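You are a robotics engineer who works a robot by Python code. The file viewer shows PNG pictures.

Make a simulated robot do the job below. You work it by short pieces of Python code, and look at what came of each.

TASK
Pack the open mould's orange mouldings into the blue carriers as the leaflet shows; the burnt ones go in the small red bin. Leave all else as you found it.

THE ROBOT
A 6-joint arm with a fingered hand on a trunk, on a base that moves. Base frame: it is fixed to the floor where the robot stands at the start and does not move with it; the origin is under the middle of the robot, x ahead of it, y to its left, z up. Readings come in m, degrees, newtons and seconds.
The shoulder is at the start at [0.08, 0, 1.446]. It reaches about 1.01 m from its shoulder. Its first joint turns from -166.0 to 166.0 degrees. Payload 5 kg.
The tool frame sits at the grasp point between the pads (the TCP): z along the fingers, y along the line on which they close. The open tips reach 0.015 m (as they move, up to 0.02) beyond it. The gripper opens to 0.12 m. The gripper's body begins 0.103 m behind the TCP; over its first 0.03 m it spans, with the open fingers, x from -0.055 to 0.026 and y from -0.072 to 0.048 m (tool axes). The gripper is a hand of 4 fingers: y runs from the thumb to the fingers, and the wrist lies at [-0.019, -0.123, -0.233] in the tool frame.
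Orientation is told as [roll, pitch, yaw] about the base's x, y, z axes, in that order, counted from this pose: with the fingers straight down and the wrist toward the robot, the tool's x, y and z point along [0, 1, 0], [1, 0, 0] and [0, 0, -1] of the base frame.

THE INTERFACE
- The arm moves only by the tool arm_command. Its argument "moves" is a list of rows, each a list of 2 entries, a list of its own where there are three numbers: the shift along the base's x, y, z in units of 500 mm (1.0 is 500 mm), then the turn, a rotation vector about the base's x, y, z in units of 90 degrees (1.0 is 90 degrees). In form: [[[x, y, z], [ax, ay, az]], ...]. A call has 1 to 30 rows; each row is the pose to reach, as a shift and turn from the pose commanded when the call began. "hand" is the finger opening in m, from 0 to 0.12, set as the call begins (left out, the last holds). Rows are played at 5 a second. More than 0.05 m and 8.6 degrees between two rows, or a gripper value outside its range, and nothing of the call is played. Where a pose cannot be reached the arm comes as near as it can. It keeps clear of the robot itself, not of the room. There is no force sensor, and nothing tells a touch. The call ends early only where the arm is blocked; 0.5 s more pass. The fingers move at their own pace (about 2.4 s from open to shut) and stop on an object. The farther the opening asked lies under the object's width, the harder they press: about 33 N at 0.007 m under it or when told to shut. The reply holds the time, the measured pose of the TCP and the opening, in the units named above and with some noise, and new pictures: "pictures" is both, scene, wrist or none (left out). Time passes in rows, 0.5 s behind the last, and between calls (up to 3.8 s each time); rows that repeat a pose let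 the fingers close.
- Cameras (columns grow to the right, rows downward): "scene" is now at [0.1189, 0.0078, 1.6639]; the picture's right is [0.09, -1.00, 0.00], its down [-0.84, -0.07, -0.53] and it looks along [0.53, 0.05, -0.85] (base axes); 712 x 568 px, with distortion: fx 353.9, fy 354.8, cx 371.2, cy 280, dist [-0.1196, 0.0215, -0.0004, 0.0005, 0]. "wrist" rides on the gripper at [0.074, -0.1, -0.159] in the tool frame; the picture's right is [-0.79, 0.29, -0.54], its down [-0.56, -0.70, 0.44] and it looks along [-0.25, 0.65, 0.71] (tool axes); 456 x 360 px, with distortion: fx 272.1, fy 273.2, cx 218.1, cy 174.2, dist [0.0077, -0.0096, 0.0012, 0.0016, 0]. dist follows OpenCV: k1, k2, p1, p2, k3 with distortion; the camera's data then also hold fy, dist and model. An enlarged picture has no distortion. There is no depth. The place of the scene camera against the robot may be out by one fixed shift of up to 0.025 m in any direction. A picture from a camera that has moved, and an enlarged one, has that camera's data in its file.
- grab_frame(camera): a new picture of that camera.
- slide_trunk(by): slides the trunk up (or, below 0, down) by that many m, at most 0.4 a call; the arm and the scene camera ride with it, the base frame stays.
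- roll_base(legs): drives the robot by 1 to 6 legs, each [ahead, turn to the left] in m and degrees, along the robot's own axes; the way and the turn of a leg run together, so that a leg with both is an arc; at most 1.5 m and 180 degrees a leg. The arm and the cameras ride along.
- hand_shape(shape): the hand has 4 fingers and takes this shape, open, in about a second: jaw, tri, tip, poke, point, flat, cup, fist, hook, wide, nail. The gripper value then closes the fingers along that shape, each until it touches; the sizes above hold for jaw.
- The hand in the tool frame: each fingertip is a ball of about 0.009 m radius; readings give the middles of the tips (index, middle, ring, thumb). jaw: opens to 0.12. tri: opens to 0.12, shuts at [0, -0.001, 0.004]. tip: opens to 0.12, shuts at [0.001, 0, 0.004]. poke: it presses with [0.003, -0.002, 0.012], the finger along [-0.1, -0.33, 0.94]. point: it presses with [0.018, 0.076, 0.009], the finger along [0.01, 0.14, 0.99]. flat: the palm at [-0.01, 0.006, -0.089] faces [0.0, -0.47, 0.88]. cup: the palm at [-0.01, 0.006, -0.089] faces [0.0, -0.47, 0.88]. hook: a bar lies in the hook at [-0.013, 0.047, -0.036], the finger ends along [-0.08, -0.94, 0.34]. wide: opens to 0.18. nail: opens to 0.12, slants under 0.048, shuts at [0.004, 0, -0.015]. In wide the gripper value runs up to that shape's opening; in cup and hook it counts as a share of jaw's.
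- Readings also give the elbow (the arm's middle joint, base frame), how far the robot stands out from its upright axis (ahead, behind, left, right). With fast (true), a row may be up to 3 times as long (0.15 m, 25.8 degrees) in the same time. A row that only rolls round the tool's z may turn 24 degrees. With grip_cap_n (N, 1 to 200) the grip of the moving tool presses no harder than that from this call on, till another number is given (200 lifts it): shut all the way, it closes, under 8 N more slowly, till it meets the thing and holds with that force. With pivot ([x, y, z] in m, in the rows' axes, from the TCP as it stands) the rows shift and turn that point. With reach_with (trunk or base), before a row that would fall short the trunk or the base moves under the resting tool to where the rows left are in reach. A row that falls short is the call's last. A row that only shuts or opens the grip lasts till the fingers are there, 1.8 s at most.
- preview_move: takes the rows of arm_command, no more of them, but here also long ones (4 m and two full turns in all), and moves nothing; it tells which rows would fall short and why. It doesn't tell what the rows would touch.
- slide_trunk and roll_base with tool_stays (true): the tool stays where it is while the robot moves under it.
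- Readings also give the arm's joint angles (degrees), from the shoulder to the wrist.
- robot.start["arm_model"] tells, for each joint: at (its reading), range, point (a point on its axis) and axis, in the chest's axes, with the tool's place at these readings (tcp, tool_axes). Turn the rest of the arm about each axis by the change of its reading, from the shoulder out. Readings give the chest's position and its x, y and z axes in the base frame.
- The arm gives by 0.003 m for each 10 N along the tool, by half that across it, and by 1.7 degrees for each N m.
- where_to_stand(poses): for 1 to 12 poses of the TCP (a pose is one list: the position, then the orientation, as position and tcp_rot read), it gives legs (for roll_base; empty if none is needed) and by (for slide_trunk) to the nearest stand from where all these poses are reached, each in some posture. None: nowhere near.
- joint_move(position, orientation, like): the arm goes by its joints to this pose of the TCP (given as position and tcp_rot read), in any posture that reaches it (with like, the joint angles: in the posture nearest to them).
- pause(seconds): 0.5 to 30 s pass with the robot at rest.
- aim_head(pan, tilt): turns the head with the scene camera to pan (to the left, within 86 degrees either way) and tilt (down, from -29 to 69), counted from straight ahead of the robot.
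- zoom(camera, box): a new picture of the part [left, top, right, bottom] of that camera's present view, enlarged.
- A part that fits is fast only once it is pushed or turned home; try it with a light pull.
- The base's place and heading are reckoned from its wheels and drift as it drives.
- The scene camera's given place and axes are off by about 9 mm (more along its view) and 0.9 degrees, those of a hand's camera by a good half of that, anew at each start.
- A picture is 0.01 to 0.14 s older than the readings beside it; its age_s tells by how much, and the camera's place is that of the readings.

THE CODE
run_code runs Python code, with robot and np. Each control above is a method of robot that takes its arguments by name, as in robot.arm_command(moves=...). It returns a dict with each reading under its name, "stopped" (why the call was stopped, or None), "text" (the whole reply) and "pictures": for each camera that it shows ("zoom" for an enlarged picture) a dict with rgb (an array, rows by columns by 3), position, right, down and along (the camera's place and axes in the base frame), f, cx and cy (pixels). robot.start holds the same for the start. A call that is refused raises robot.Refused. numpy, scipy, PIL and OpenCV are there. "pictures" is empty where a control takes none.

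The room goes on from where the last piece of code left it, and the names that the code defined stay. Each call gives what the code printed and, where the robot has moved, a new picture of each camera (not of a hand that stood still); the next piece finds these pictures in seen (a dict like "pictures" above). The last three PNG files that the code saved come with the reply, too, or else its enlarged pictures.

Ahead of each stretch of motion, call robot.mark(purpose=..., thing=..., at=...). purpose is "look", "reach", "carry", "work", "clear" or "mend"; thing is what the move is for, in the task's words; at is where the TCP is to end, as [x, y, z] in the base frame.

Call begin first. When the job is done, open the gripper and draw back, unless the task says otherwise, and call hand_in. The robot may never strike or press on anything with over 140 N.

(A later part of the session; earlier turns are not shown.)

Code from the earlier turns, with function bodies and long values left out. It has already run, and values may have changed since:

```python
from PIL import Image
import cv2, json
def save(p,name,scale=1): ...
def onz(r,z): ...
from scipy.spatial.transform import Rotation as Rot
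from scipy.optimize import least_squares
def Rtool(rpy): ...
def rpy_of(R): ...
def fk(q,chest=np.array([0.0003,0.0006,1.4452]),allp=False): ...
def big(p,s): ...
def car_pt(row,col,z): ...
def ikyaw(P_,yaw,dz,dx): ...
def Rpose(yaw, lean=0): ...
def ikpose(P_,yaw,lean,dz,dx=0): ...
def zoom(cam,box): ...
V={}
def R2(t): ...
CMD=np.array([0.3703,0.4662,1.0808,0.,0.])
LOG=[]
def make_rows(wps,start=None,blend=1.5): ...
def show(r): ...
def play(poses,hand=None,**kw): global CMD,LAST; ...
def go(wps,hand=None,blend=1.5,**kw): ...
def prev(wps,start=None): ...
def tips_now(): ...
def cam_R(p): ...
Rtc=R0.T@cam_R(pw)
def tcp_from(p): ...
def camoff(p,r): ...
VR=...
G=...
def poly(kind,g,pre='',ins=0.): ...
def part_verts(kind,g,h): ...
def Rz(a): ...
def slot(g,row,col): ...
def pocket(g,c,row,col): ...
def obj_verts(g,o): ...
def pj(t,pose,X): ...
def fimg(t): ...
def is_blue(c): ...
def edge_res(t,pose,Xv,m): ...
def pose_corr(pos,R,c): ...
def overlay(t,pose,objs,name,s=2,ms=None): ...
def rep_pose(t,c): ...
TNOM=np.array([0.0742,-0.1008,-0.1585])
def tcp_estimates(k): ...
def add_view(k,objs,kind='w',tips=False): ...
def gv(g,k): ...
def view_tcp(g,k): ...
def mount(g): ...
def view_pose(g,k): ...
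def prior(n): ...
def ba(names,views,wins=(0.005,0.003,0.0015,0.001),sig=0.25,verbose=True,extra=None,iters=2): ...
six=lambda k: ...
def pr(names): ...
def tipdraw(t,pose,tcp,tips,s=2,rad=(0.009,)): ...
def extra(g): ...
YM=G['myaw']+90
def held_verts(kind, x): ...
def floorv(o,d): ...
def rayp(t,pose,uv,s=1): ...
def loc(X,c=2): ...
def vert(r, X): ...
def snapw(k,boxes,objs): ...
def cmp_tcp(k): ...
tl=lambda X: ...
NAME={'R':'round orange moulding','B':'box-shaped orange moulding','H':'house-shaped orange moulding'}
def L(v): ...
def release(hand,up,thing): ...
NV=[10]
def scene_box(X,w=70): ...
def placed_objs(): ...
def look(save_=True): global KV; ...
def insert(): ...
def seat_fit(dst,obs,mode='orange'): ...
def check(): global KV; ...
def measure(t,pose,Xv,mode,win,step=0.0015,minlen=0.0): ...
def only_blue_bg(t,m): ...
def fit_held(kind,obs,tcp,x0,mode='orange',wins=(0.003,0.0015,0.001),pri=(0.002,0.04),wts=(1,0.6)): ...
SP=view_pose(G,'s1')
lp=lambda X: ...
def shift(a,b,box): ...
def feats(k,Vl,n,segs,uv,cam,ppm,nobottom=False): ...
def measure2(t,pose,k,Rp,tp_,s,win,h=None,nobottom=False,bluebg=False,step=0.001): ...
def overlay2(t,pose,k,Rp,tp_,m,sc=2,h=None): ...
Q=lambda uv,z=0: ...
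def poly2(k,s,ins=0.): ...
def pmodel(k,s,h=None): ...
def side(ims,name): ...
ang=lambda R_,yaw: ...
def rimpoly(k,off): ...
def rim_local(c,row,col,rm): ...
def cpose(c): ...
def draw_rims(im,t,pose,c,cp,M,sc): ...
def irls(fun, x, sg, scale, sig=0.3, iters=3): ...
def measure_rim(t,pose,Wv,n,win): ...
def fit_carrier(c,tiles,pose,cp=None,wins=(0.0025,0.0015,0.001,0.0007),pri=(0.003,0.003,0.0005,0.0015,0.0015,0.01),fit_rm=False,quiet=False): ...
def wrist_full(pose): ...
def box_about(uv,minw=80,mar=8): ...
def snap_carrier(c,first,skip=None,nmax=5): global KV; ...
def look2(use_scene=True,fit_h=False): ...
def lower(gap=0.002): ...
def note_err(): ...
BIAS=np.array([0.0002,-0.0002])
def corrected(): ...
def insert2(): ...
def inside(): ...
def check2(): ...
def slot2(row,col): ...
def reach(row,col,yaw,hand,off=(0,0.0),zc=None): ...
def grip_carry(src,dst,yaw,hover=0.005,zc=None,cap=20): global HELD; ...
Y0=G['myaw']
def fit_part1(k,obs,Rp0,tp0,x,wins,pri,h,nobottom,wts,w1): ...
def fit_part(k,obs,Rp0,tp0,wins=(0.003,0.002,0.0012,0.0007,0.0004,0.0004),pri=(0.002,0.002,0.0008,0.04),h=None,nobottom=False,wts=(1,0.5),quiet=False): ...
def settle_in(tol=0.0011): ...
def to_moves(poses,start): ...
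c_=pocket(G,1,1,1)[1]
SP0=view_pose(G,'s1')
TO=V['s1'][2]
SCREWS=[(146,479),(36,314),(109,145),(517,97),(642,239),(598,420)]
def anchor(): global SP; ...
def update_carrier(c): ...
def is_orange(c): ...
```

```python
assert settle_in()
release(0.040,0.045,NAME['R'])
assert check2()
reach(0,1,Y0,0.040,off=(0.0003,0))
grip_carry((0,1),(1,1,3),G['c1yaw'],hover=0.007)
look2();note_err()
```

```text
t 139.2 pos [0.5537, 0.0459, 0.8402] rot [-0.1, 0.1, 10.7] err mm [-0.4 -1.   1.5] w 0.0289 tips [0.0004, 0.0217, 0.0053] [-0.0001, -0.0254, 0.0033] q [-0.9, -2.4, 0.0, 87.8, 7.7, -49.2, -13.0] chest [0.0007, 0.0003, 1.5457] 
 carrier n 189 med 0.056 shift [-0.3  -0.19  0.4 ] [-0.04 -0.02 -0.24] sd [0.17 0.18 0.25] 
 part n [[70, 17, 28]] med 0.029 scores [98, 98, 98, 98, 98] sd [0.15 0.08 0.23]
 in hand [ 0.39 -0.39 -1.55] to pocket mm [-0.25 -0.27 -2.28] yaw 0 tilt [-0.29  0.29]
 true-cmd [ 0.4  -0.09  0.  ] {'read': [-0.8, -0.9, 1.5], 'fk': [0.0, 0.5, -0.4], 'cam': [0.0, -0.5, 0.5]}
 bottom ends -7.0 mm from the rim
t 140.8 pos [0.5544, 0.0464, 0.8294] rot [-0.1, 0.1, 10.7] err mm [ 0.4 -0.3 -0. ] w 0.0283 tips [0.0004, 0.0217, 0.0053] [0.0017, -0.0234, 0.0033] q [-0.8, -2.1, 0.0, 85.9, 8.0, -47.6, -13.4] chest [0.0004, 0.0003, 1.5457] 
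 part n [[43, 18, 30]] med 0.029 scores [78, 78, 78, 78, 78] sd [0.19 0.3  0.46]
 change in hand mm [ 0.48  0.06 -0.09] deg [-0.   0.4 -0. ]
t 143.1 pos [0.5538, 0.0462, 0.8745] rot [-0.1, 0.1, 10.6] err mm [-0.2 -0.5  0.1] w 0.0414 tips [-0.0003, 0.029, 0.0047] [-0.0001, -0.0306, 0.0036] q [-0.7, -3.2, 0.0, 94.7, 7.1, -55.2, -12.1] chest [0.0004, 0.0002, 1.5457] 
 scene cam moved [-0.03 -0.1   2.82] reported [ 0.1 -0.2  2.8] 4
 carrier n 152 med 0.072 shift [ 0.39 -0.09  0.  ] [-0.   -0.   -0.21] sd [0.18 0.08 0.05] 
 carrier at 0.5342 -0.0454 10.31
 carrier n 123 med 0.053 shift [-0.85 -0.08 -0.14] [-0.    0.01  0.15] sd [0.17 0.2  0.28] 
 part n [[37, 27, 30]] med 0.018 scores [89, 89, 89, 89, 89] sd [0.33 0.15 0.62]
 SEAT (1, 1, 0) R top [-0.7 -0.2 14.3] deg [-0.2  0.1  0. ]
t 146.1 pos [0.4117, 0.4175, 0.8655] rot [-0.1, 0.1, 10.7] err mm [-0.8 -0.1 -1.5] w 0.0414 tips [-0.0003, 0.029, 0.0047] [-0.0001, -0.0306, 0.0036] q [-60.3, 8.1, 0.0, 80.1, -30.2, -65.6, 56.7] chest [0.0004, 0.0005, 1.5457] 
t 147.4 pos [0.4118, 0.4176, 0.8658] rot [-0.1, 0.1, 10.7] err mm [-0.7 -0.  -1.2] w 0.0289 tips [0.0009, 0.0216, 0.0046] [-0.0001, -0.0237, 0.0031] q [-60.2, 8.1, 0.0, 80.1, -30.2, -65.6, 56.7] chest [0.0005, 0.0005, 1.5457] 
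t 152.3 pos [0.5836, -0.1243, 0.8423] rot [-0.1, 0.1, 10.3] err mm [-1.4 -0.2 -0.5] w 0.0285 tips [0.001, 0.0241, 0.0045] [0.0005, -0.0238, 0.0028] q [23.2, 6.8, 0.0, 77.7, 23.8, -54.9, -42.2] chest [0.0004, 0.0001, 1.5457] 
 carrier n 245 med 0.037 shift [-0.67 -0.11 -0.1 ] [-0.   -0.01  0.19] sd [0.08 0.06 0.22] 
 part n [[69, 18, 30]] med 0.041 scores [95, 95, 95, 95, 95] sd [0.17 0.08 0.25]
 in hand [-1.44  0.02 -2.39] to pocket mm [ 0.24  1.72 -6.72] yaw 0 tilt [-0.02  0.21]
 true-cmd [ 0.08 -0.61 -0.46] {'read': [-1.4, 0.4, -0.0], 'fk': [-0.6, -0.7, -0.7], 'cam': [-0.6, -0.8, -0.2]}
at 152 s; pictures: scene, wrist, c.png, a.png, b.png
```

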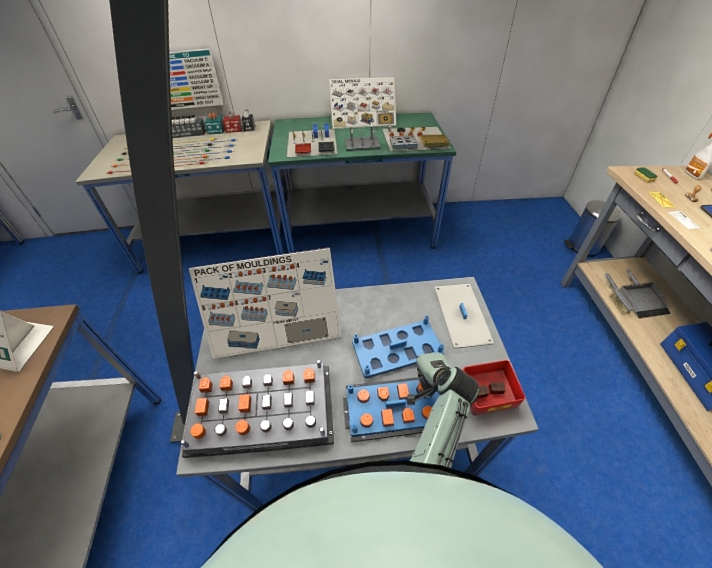

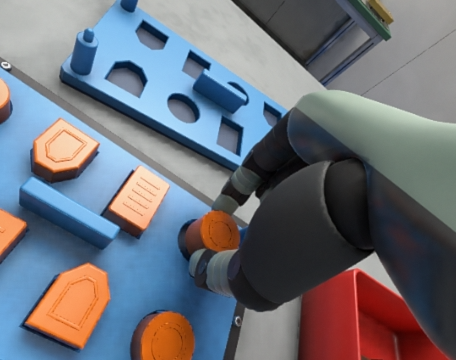

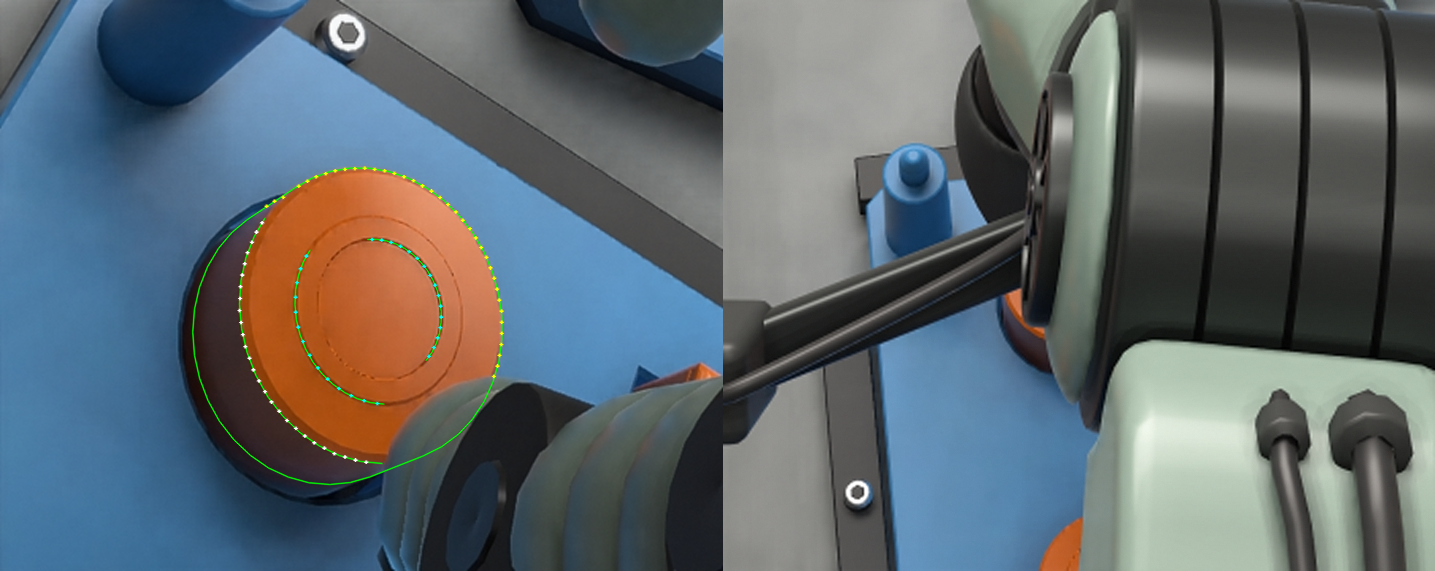

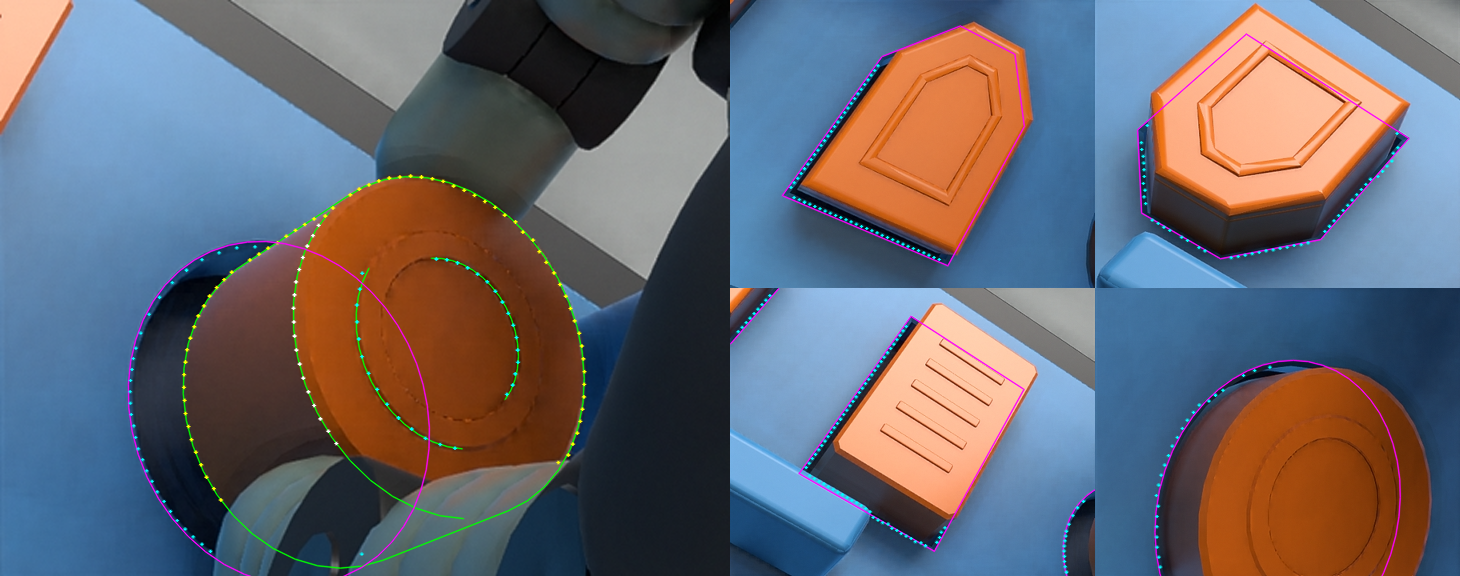

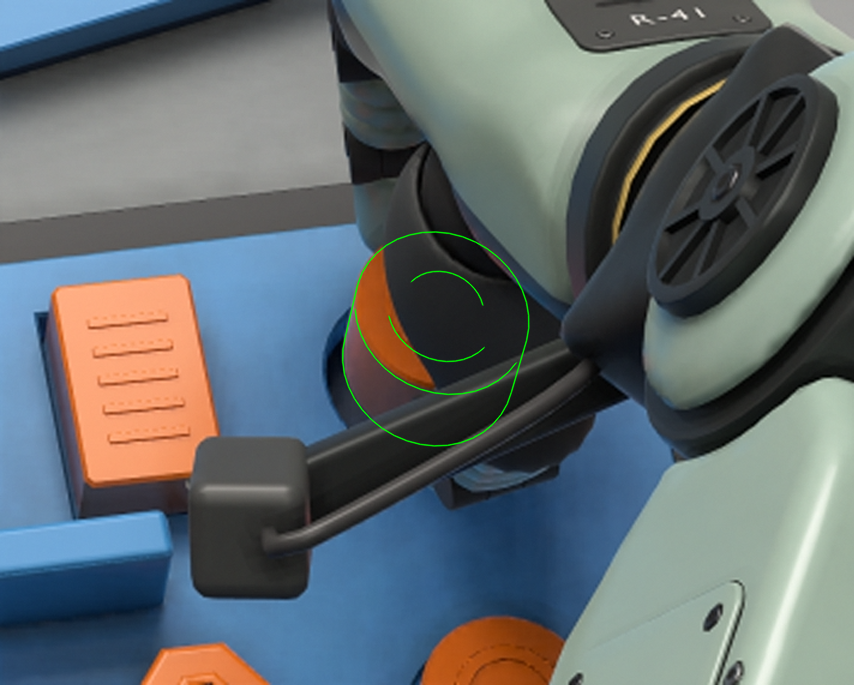

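```python
assert settle_in()
release(0.040,0.045,NAME['R'])
assert check2()
tl2=zoom('scene',[420,275,505,355]);save(tl2,'a.png',1.7)
save(zoom('wrist',[50,10,290,200]),'b.png',2.4)
```

```text
t 153.0 pos [0.5856, -0.1237, 0.8369] rot [-0.1, 0.1, 10.3] err mm [ 0.5 -1.1 -1.2] w 0.0286 tips [0.001, 0.0241, 0.0045] [0.0006, -0.0248, 0.0023] q [22.9, 7.0, 0.0, 76.6, 23.9, -54.0, -42.3] chest [0.0005, 0.0001, 1.5457] 
 carrier n 234 med 0.036 shift [-1.01 -0.05 -0.1 ] [ 0.   -0.    0.15] sd [0.08 0.06 0.23] 
 part n [[70, 17, 29]] med 0.032 scores [98, 98, 98, 98, 98] sd [0.17 0.08 0.24]
 in hand [-1.44  0.03 -2.47] to pocket mm [-1.01 -0.07 -1.91] yaw 0 tilt [0.01 0.44]
 true-cmd [ 1.19 -0.32 -0.63] {'read': [-0.7, -0.8, -0.5], 'fk': [-0.9, -0.4, -0.8], 'cam': [-1.3, 0.6, 0.3]}
 bottom ends -6.8 mm from the rim
t 154.4 pos [0.584, -0.1228, 0.8297] rot [-0.1, 0.1, 10.4] err mm [-0.7 -0.   0.4] w 0.0286 tips [0.001, 0.0241, 0.0045] [0.0006, -0.0248, 0.0023] q [22.9, 7.2, 0.0, 75.0, 24.4, -52.7, -43.1] chest [0.0004, 0.0002, 1.5458] 
 part n [[44, 17, 29]] med 0.025 scores [81, 81, 81, 81, 81] sd [0.19 0.29 0.44]
 change in hand mm [ 0.1  -0.28 -0.25] deg [ 0.   0.1 -0. ]
t 156.7 pos [0.5837, -0.1227, 0.8762] rot [-0.1, 0.1, 10.3] err mm [-1.   0.1  1.9] w 0.0407 tips [0.001, 0.0294, 0.0051] [0.0, -0.0296, 0.0044] q [23.0, 5.8, 0.0, 84.5, 22.2, -60.1, -39.3] chest [0.0005, 0.0002, 1.5457] 
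 scene cam moved [-0.03 -0.14  2.8 ] reported [ 0.1 -0.3  2.8] 3
 carrier n 235 med 0.104 shift [-0.63  0.02 -0.  ] [0.   0.   0.22] sd [0.11 0.06 0.05] 
 carrier at 0.5336 -0.0454 10.53
 carrier n 220 med 0.147 shift [ 0.24 -0.62 -0.53] [-0.    0.   -0.06] sd [0.1  0.06 0.3 ] 
 part n [[37, 25, 30]] med 0.019 scores [88, 88, 88, 88, 88] sd [0.35 0.16 0.65]
 SEAT (1, 1, 3) R top [ 0.5  0.5 15. ] deg [-0.1  0.1  0. ]
at 157 s; pictures: scene, wrist, c.png, a.png, b.png
```

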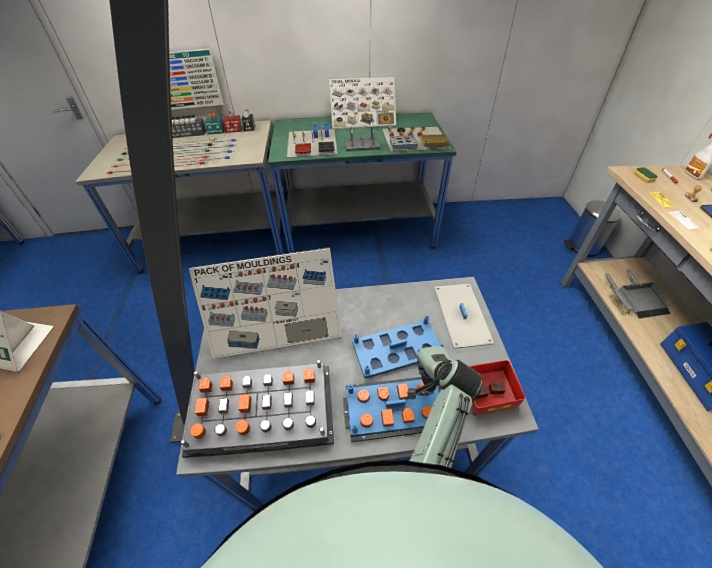

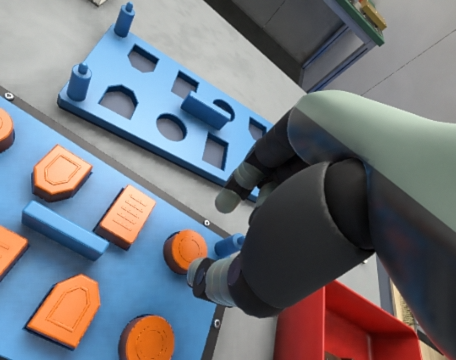

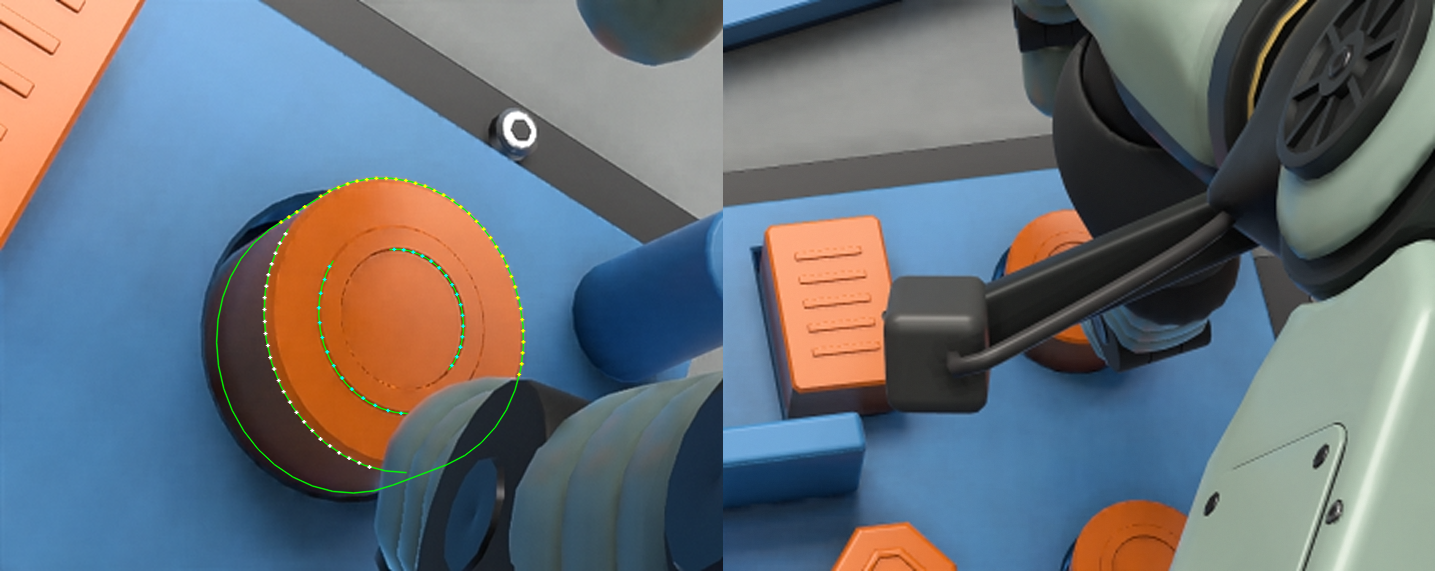

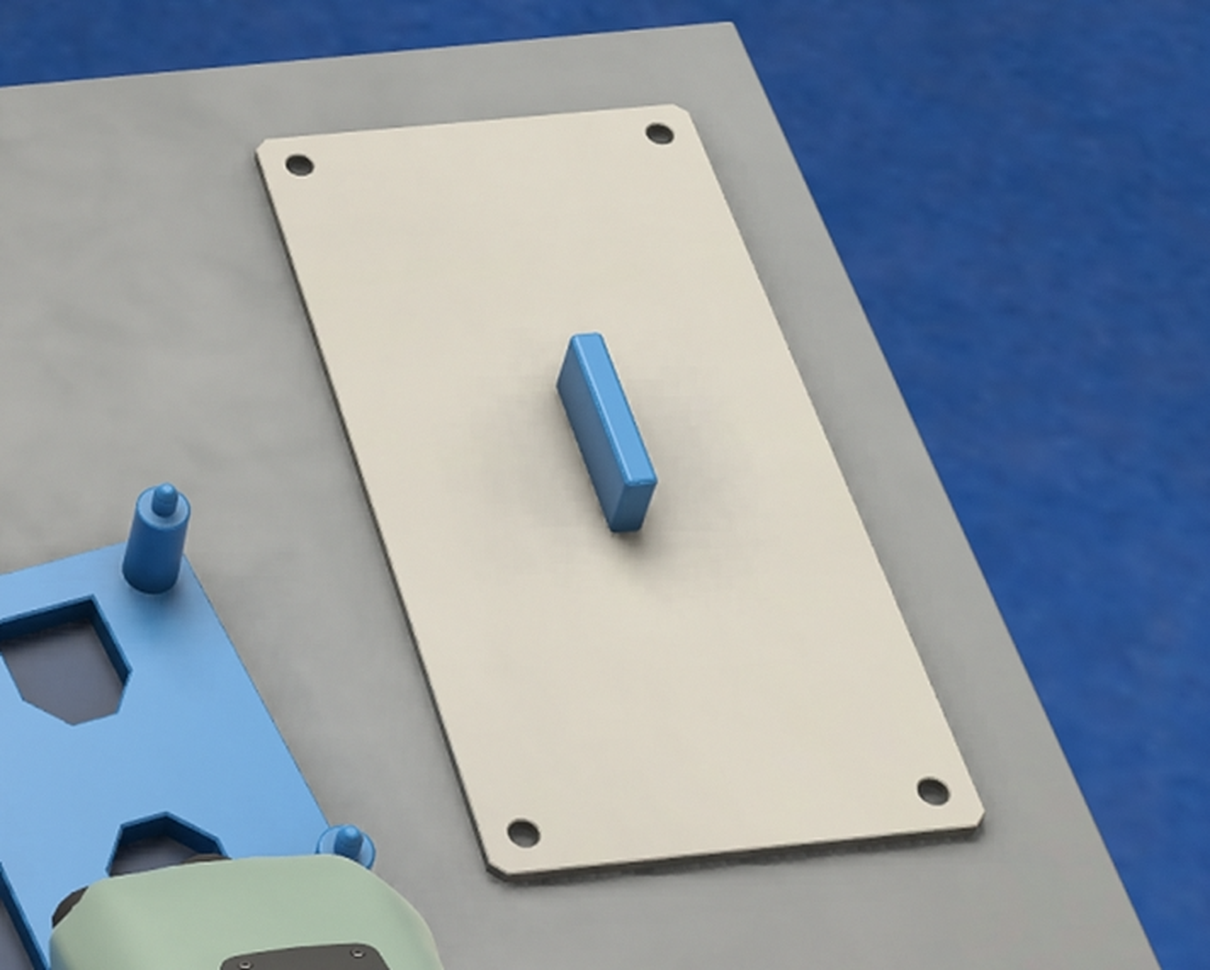

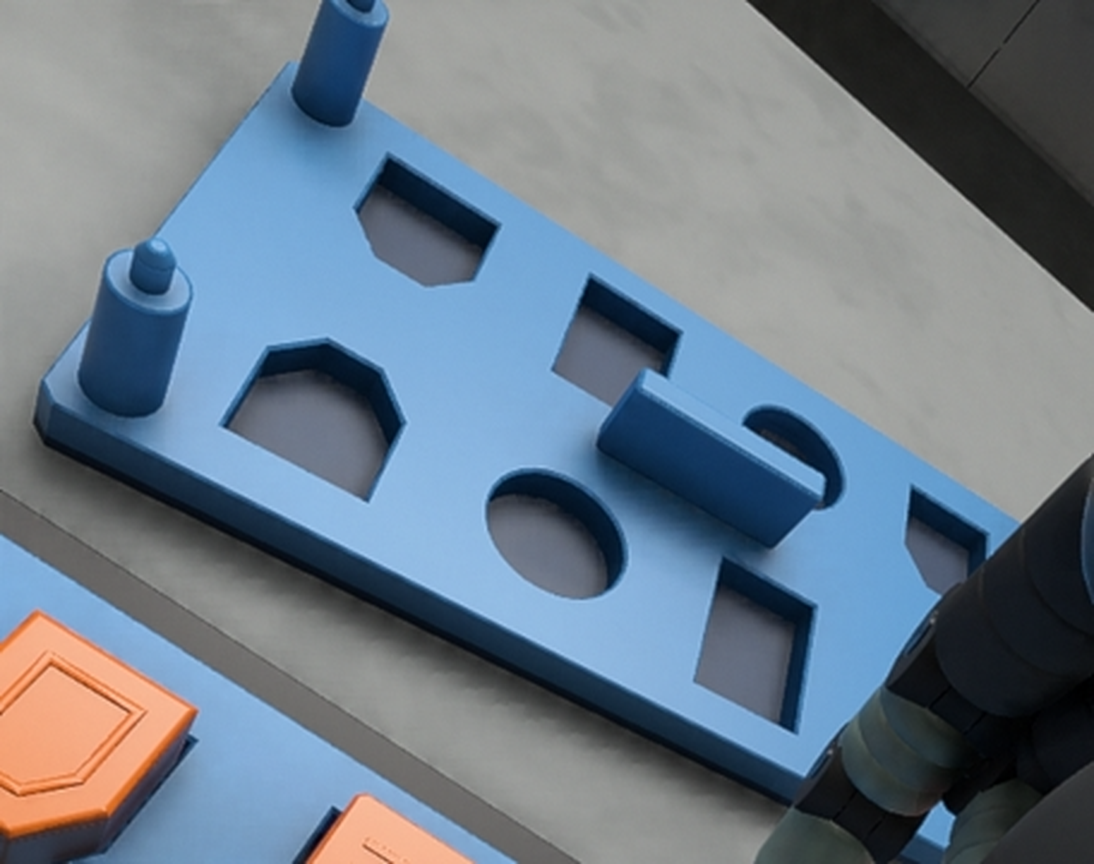

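```python
pose=view_pose(G,KV);t2=zoom('wrist',[85,35,245,160])
cpw,M=fit_carrier(2,[t2],pose);t3=zoom('scene',[345,300,455,388]);cps,M=fit_carrier(2,[t3],SP,pri=(0.002,0.002,0.00005,0.0002,0.0002,0.01))
G['c2x'],G['c2y']=map(float,cps[0][:2]);G['c2yaw']=float(np.degrees(np.arctan2(cps[1][1,0],cps[1][0,0])))
tg=np.array([G['c2x'],G['c2y'],G['cz']+0.017]);tg[:2]-=BIAS;Y2=G['c2yaw'];print(tg,Y2)
wp=[[tg[0],tg[1],0.885,Y2,0,0.03],[tg[0],tg[1],0.85,Y2,0,0.018],[*tg,Y2,0,0.009]]
prev(wp+[[tg[0],tg[1],0.895,Y2,0],[G['c1x'],G['c1y'],0.895,G['c1yaw'],0]])
robot.mark(purpose='reach',thing='second blue carrier',at=L(tg))
r=robot.hand_shape(shape='tri');print(r['fingertips'],r['width'])
go([[tg[0],tg[1],0.885,Y2,0,0.025],[tg[0],tg[1],0.865,Y2,0,0.012]],hand=0.032)
print(LAST['fingertips'])
```

```text
carrier n 388 med 0.026 shift [-0.21 -0.57  0.16] [ 0.05 -0.01 -0.07] sd [0.21 0.07 0.18] 
 carrier n 617 med 0.007 shift [-0.45 -0.13  0.  ] [-0.   -0.    0.02] sd [0.05 0.04 0.05] 
[ 0.7312 -0.0514  0.8316] 21.1914585436539
17 every row is in reach
fingertips at the last pose, as now bent (base frame): [[0.562, -0.039, 0.89], [0.531, -0.058, 0.952], [0.532, -0.079, 0.961], [0.504, -0.051, 0.891]]
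[[0.0102, 0.0681, 0.0046], [-0.0134, 0.064, 0.0044], [-0.0326, -0.0089, -0.0663], [0.0001, -0.0692, 0.0024]] 0.114
t 160.0 pos [0.7323, -0.0516, 0.8651] rot [0.0, 0.0, 21.0] err mm [ 1.1 -0.2  0.1] w 0.0318 tips [0.0107, 0.0255, 0.005] [-0.0001, -0.0253, 0.0028] q [11.7, 29.2, 0.0, 48.2, 25.9, -48.1, -45.1] chest [0.0007, 0.0002, 1.5458] 
[[0.0107, 0.0255, 0.005], [-0.0105, 0.0242, 0.0039], [-0.0327, -0.0081, -0.0649], [-0.0001, -0.0253, 0.0028]]
at 160 s; pictures: scene, wrist, 377_zoom.png, 378_zoom.png
```

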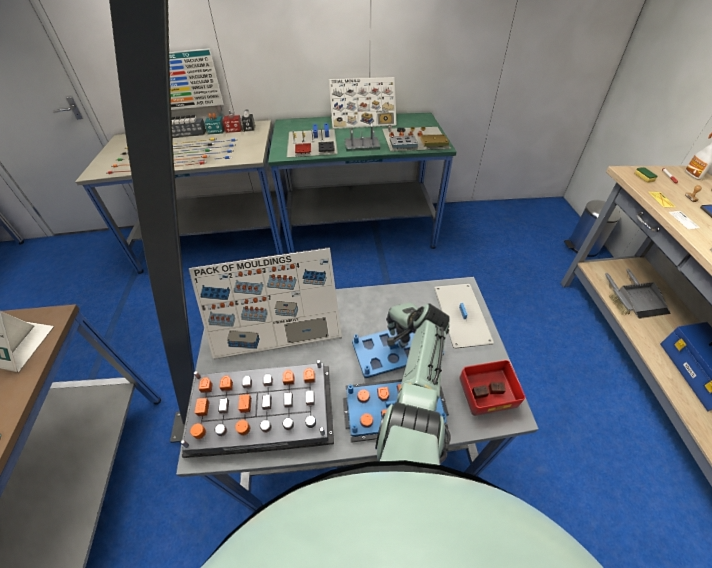

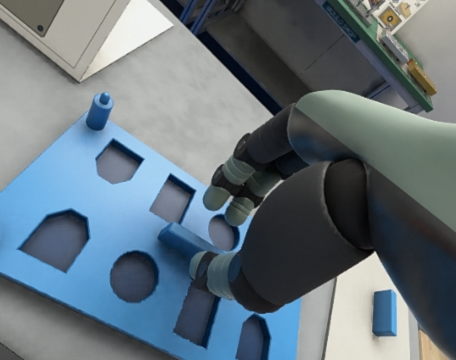

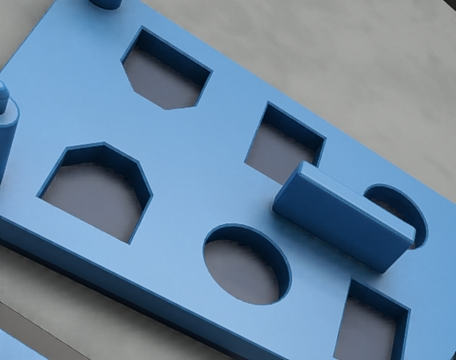

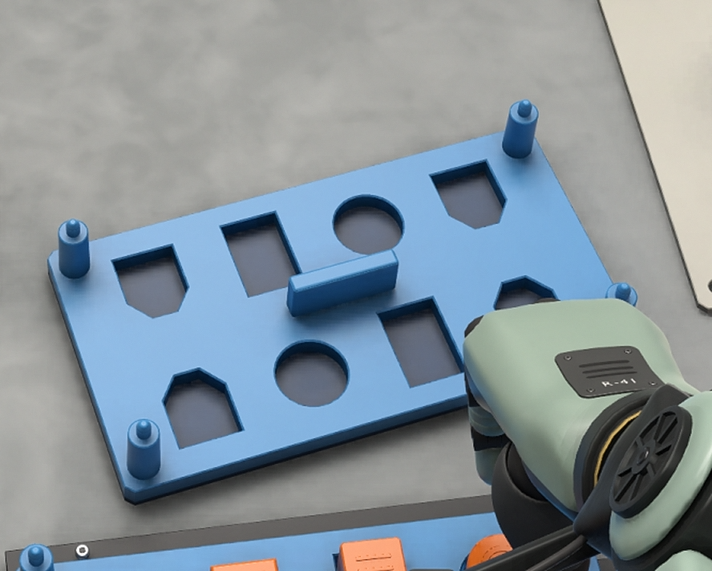

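```python
update_carrier(1)
snapw('wl',[[320,250,456,357]],[])
go([[tg[0],tg[1],0.845,Y2,0,0.012],[*tg,Y2,0,0.008]])
play([CMD],hand=0.0,grip_cap_n=30);print(LAST['fingertips'])
robot.mark(purpose='carry',thing='second blue carrier',at=[G['c1x'],G['c1y'],0.876])
go([[tg[0],tg[1],tg[2]+0.01,Y2,0,0.006],[tg[0],tg[1],tg[2]+0.068,Y2,0,0.018]]);print(LAST['fingertips'])
def held_carrier(c,cp0,pri=(0.002,0.002,0.002,0.03,0.03,0.03)):
    global KV
    KV='w%d'%NV[0];NV[0]+=1
    V[KV]=[zoom('wrist',b) for b in [[90,80,250,206],[20,150,190,284],[100,230,265,360],[190,260,317,360]]];VR[KV]=(LAST,CMD.copy());add_view(KV,[])
    pose=view_pose(G,KV);tcp=view_tcp(G,KV);cp0=(tcp[0]+tcp[1]@cp0[0],tcp[1]@cp0[1])
    cp,M=fit_carrier(c,V[KV],pose,cp=cp0,pri=pri,wins=(0.005,0.004,0.0025,0.0015,0.001,0.0007))
    ims=[draw_rims(big(t,1.3),t,pose,c,cp,M,1.3) for t in V[KV]];Image.fromarray(np.vstack([np.hstack(ims[:2]),np.hstack(ims[2:])])).save('a.png')
    h=((cp[0]-tcp[0])@tcp[1],tcp[1].T@cp[1])
    print('in hand',(h[0]*1000).round(2),'world',cp[0],Rot.from_matrix(cp[1]).as_euler('xyz',degrees=True).round(2))
    return h,cp,tcp
H2=(np.array([0,0,0.017]),Rpose(0).T@np.eye(3))
H2,cp2,tcp=held_carrier(2,H2)
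```

```text
scene cam moved [ 0.13 -0.15  2.62] reported [ 0.4 -0.3  2.8] 4
 carrier n 127 med 0.104 shift [-0.07 -0.1  -0.  ] [0.  0.  0.1] sd [0.23 0.08 0.05] 
 carrier at 0.5335 -0.0455 10.63
t 161.3 pos [0.7309, -0.0517, 0.8303] rot [0.0, 0.1, 21.0] err mm [-0.3 -0.3 -1.3] w 0.0317 tips [0.0107, 0.0255, 0.005] [-0.0001, -0.0253, 0.0028] q [11.9, 32.8, 0.0, 35.6, 30.3, -40.3, -51.3] chest [0.0004, 0.0001, 1.5457] 
t 163.2 pos [0.731, -0.0515, 0.8301] rot [0.1, 0.0, 21.0] err mm [-0.2 -0.1 -1.5] w 0.0051 tips [0.0112, 0.0112, 0.0055] [-0.0001, -0.0115, 0.0042] q [11.9, 32.8, 0.0, 35.6, 30.5, -40.2, -51.5] chest [0.0006, 0.0002, 1.5457] 
[[0.0112, 0.0112, 0.0055], [-0.0127, 0.0099, 0.0039], [-0.0331, -0.0081, -0.0707], [-0.0001, -0.0115, 0.0042]]
t 165.2 pos [0.7313, -0.0511, 0.8993] rot [0.0, 0.1, 20.8] err mm [ 0.1  0.3 -0.3] w 0.0045 tips [0.0112, 0.0112, 0.0055] [-0.0001, -0.0115, 0.0042] q [11.8, 27.0, 0.0, 58.1, 23.4, -55.1, -41.1] chest [0.001, 0.0001, 1.5457] 
[[0.0112, 0.0112, 0.0055], [-0.0116, 0.0112, 0.0039], [-0.0328, -0.005, -0.0773], [-0.0001, -0.0115, 0.0042]]
 carrier n 694 med 0.03 shift [-0.87 -0.98  0.68] [-1.28  1.28  0.1 ] sd [0.06 0.04 0.09] 
in hand [-0.6  -1.16 16.32] world [ 0.7305 -0.0525  0.8835] [-0.72  1.67 21.07]
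at 165 s; pictures: scene, wrist, a.png
```

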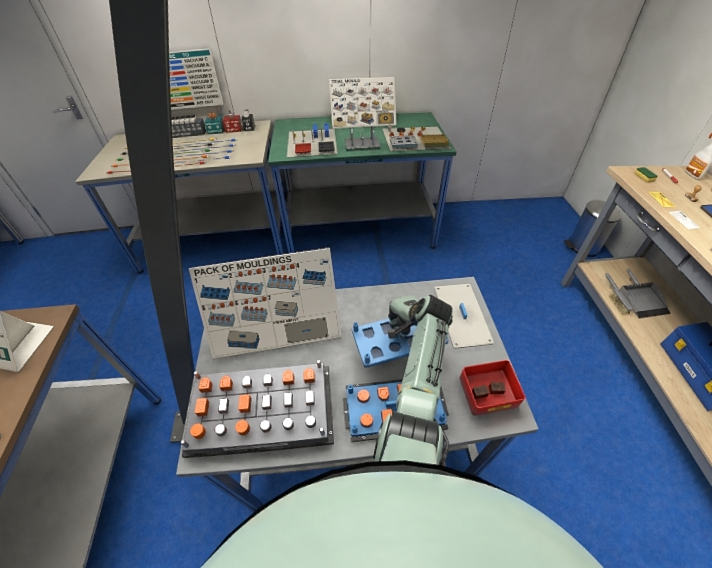

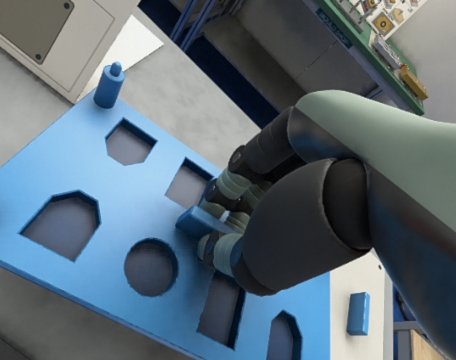

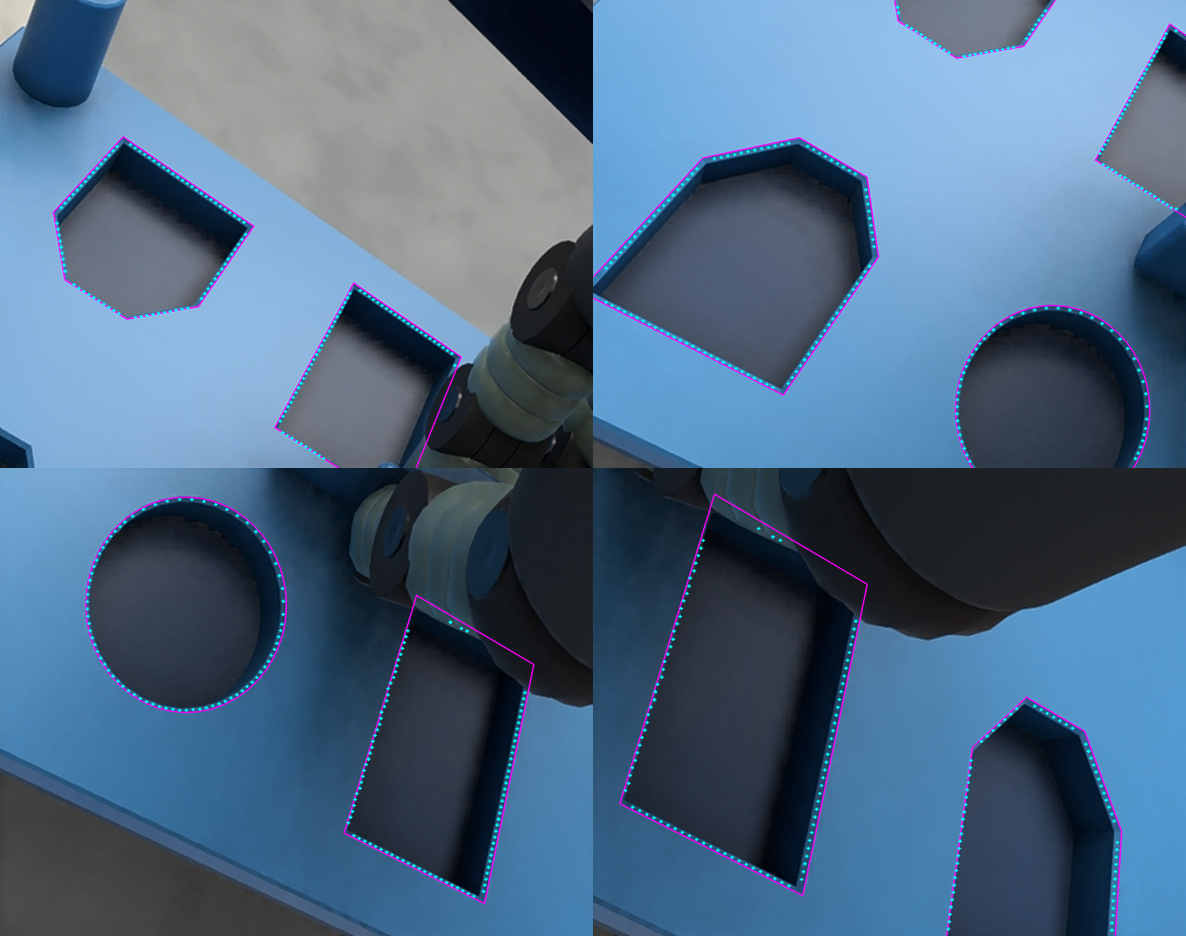

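```python
from scipy.spatial.transform import Slerp
RCMD=Rpose(CMD[3],CMD[4])
def tcp_estimates(k):
    r,c=VR[k][:2];t=V[k][0]
    E={'cmd':(c[:3],RVIEW.get(k,Rpose(c[3],c[4]))),'read':(np.array(r['position']),Rtool(r['tcp_rot'])),'fk':fk(r['joint angles'],np.array(r['chest position']))}
    U,_,Vt=np.linalg.svd(E['fk'][1]);E['fk']=(E['fk'][0],U@Vt)
    Rt=cam_R(t)@Rtc.T;E['cam']=(np.array(t['position'])-Rt@TNOM,Rt)
    return E
RVIEW={}
def full_rows(wps,blend=1.5):
    # wps: (position, rotation, metres per row)
    ps=[np.r_[CMD[:3],0,0,0]];ts=[0]
    for p,R,v in wps:
        w=np.r_[p,Rot.from_matrix(R@RCMD.T).as_rotvec()];d=w-ps[-1]
        ts.append(ts[-1]+max(np.linalg.norm(d[:3])/v,np.degrees(np.linalg.norm(d[3:]))/7,1e-3));ps.append(w)
    ps=np.array(ps);tot=ts[-1]+blend;n=max(1,int(np.ceil(tot-1e-6)))
    out=np.array([[np.interp(k*tot/n-np.linspace(0,blend,15),ts,ps[:,j]).mean() for j in range(6)] for k in range(1,n+1)]);out[-1]=ps[-1]
    return out
def go_full(wps,hand=None,blend=1.5,wait=False,preview=False,**kw):
    global CMD,RCMD,LAST
    out=full_rows(wps,blend)
    if wait: out=np.r_[[np.r_[CMD[:3],0,0,0]],out]
    assert len(out)<=30,len(out)
    mv=[[L((o[:3]-CMD[:3])/0.5),L(o[3:]/(np.pi/2))] for o in out]
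    if preview: print(robot.preview_move(moves=mv)['text']);return
    if hand is not None: kw['hand']=float(hand)
    r=robot.arm_command(moves=mv,**kw);LAST=r;RCMD=wps[-1][1].copy();CMD=np.r_[wps[-1][0],rpy_of(RCMD)[2],0];LOG.append((CMD.copy(),r));show(r)
    if r['stopped']: print(r['text']);raise RuntimeError('stopped')
    return r
def tcp_for(H,p,R):
    Rt=R@H[1].T;return p-Rt@H[0],Rt
C1=(np.array([0.5337,-0.0454,G['cz']]),Rz(10.52))
pt,Rt=tcp_for(H2,C1[0]+[0,0,0.058],C1[1]);pt[:2]-=BIAS;print(pt,rpy_of(Rt))
go_full([(np.r_[pt[:2],CMD[2]],Rt,0.028),(pt+[0,0,0.003],Rt,0.006),(pt,Rt,0.003)])
RVIEW['w%d'%NV[0]]=RCMD.copy()
H2,cp2,tcp=held_carrier(2,H2,pri=(0.001,0.001,0.001,0.01,0.01,0.01))
t=anchor();t3=zoom('scene',[340,360,410,440]);save(t3,'b.png',1.6)
cps,M=fit_carrier(2,[t3],SP,cp=cp2,pri=(0.002,0.002,0.0002,0.002,0.002,0.01));print('scene',cps[0],Rot.from_matrix(cps[1]).as_euler('xyz',degrees=True).round(2))
```

```text
[ 0.5341 -0.0447  0.889 ] [ 0.738  -1.6561 10.4147]
t 167.6 pos [0.5325, -0.0438, 0.8903] rot [0.8, -1.5, 10.6] err mm [-1.6  0.9  1.3] w 0.0045 tips [0.0112, 0.0112, 0.0055] [-0.0001, -0.0115, 0.0042] q [15.2, -5.5, 0.0, 98.8, 19.1, -59.3, -30.3] chest [0.001, 0.0002, 1.5457] 
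 carrier n 697 med 0.034 shift [-0.07 -0.03 -0.1 ] [-0.02  0.39  0.05] sd [0.06 0.04 0.09] 
in hand [-0.62 -1.24 16.42] world [ 0.5326 -0.0446  0.873 ] [ 0.09  0.41 10.69]
 scene cam moved [ 0.19 -0.16  2.94] reported [ 0.7 -0.3  2.7] 1
 carrier n 322 med 0.085 shift [0.26 0.34 0.02] [-0.01 -0.01  0.11] sd [0.11 0.06 0.2 ] 
scene [ 0.5329 -0.0442  0.873 ] [ 0.07  0.4  10.81]
at 168 s; pictures: scene, wrist, a.png, b.png
```

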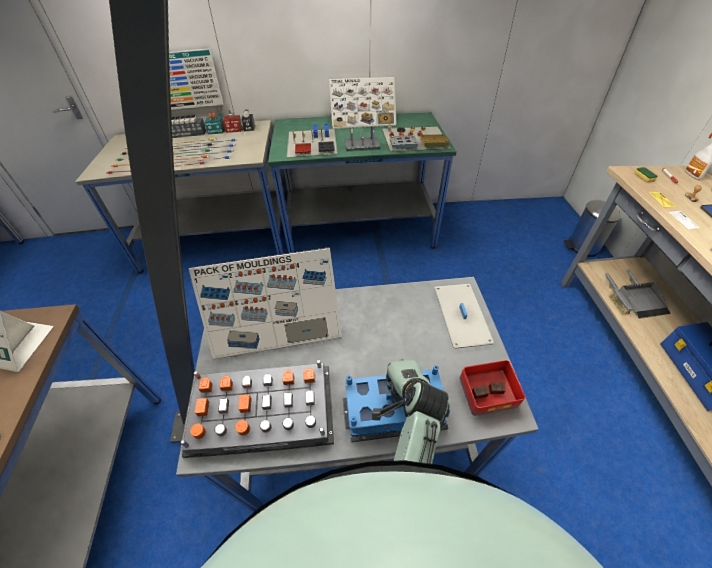

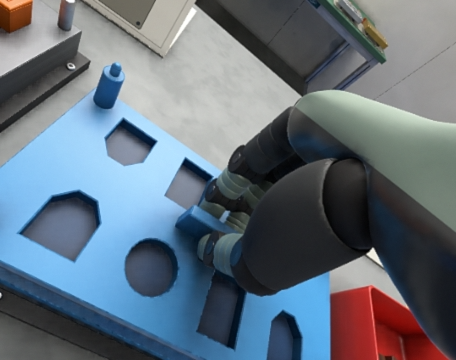

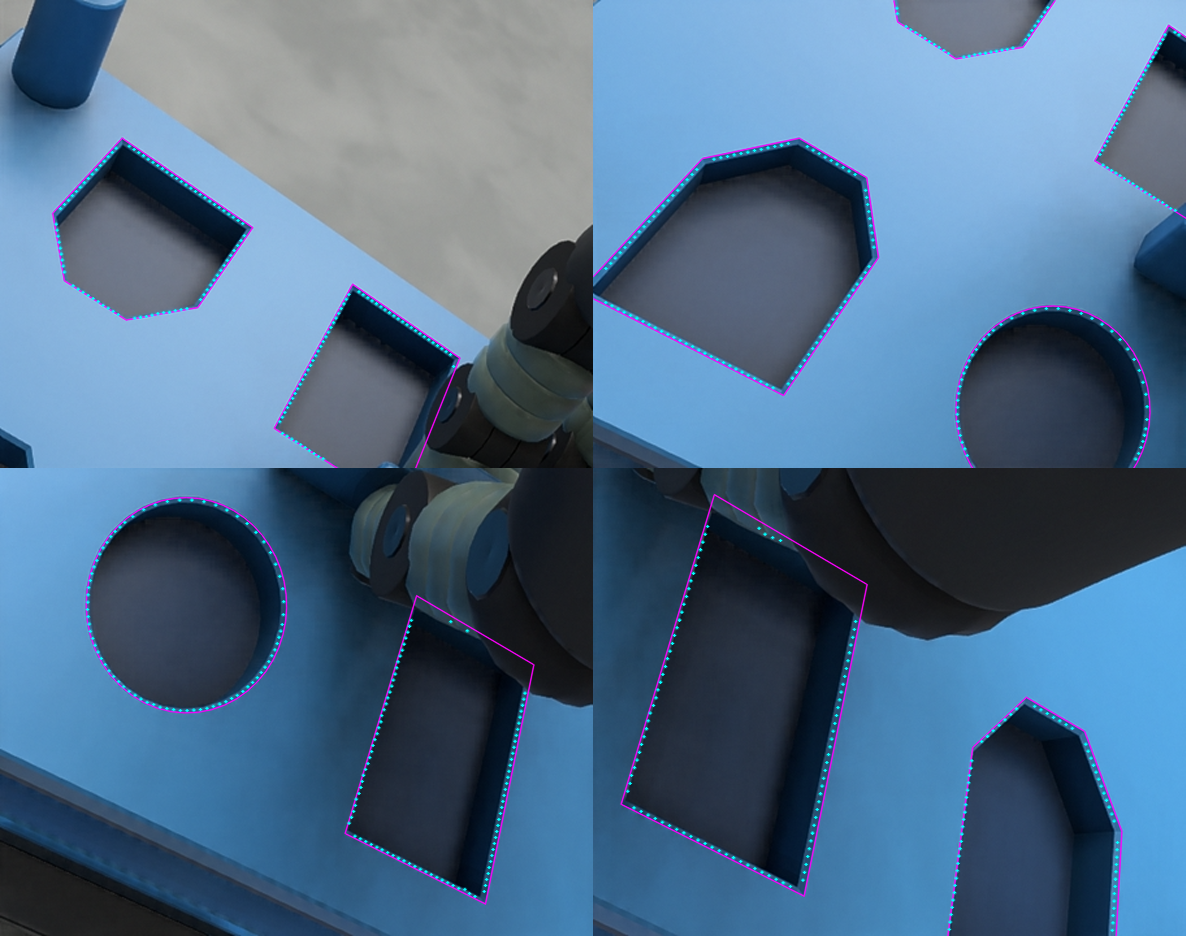

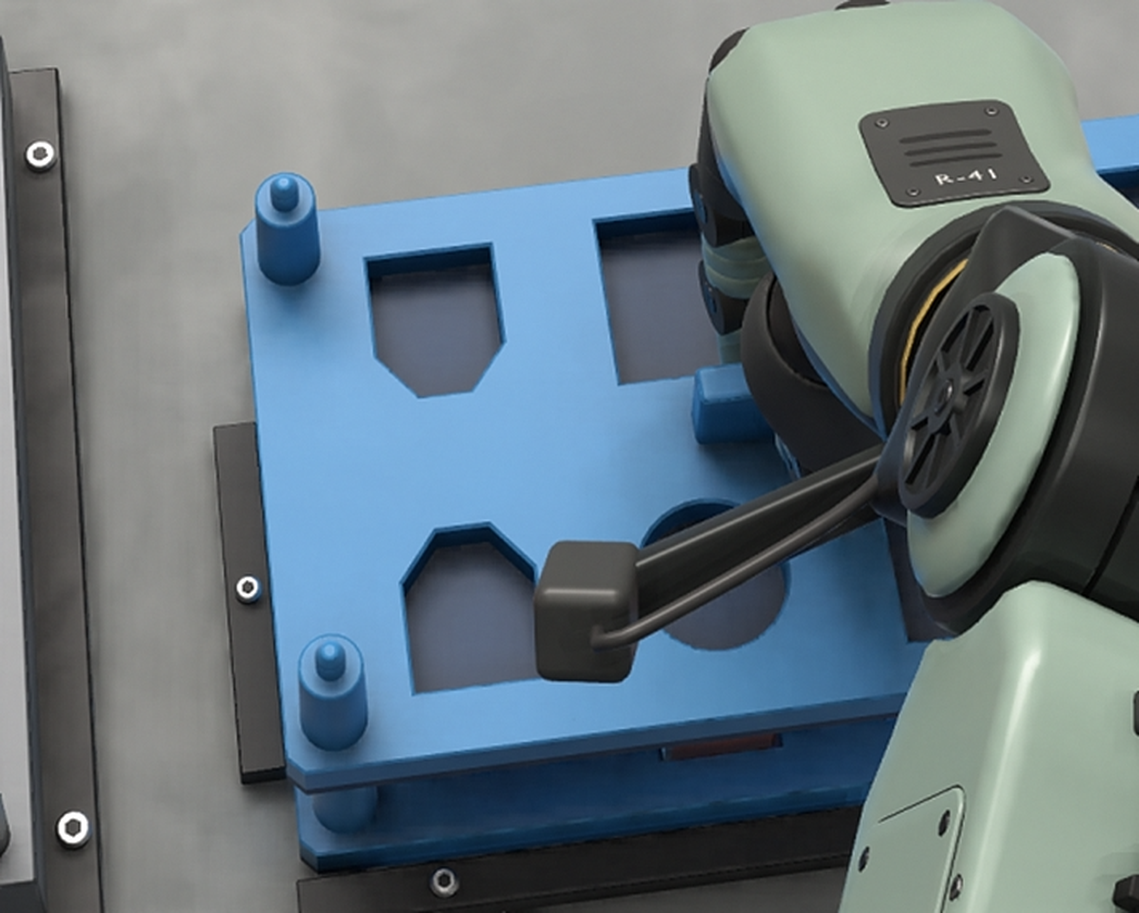

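```python
err=(tcp[0]-CMD[:3])[:2]-BIAS;print(err*1000)
pt,Rt=tcp_for(H2,C1[0]+[0,0,0.0438],C1[1]);pt[:2]-=BIAS+0.4*err+np.array([0.00015,0.0002])
go_full([(pt+[0,0,0.0125],Rt,0.0015),(pt+[0,0,0.005],Rt,0.0025),(pt,Rt,0.0025)],blend=1)
RVIEW['w%d'%NV[0]]=RCMD.copy()
H2b,cp2,tcp=held_carrier(2,H2,pri=(0.001,0.001,0.002,0.01,0.01,0.01))
t=anchor();t3=zoom('scene',[340,360,410,440]);save(t3,'b.png',1.6)
cps,M=fit_carrier(2,[t3],SP,cp=cp2,pri=(0.002,0.002,0.0002,0.002,0.002,0.01));print('scene',cps[0],Rot.from_matrix(cps[1]).as_euler('xyz',degrees=True).round(2))
```

```text
[-1.0232  0.8451]
t 169.3 pos [0.5355, -0.0438, 0.8759] rot [0.7, -2.2, 10.6] err mm [1.2 1.4 1. ] w 0.0047 tips [0.0094, 0.0105, 0.0046] [-0.0001, -0.0115, 0.0042] q [15.4, -5.2, 0.0, 96.0, 20.1, -56.5, -31.8] chest [0.0007, 0.0001, 1.5458] 
 carrier n 702 med 0.034 shift [ 0.01 -0.35  0.06] [-0.03  0.19 -0.29] sd [0.06 0.04 0.09] 
in hand [-0.97 -1.3  16.35] world [ 0.5346 -0.0455  0.859 ] [ 0.02  0.09 10.41]
 scene cam moved [ 0.07 -0.19  2.85] reported [ 0.4 -0.3  2.8] 1
 carrier n 331 med 0.068 shift [ 0.11 -0.12 -0.01] [-0.01  0.    0.11] sd [0.11 0.06 0.2 ] 
scene [ 0.5348 -0.0456  0.859 ] [ 0.02  0.09 10.52]
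at 169 s; pictures: scene, wrist, a.png, b.png
```

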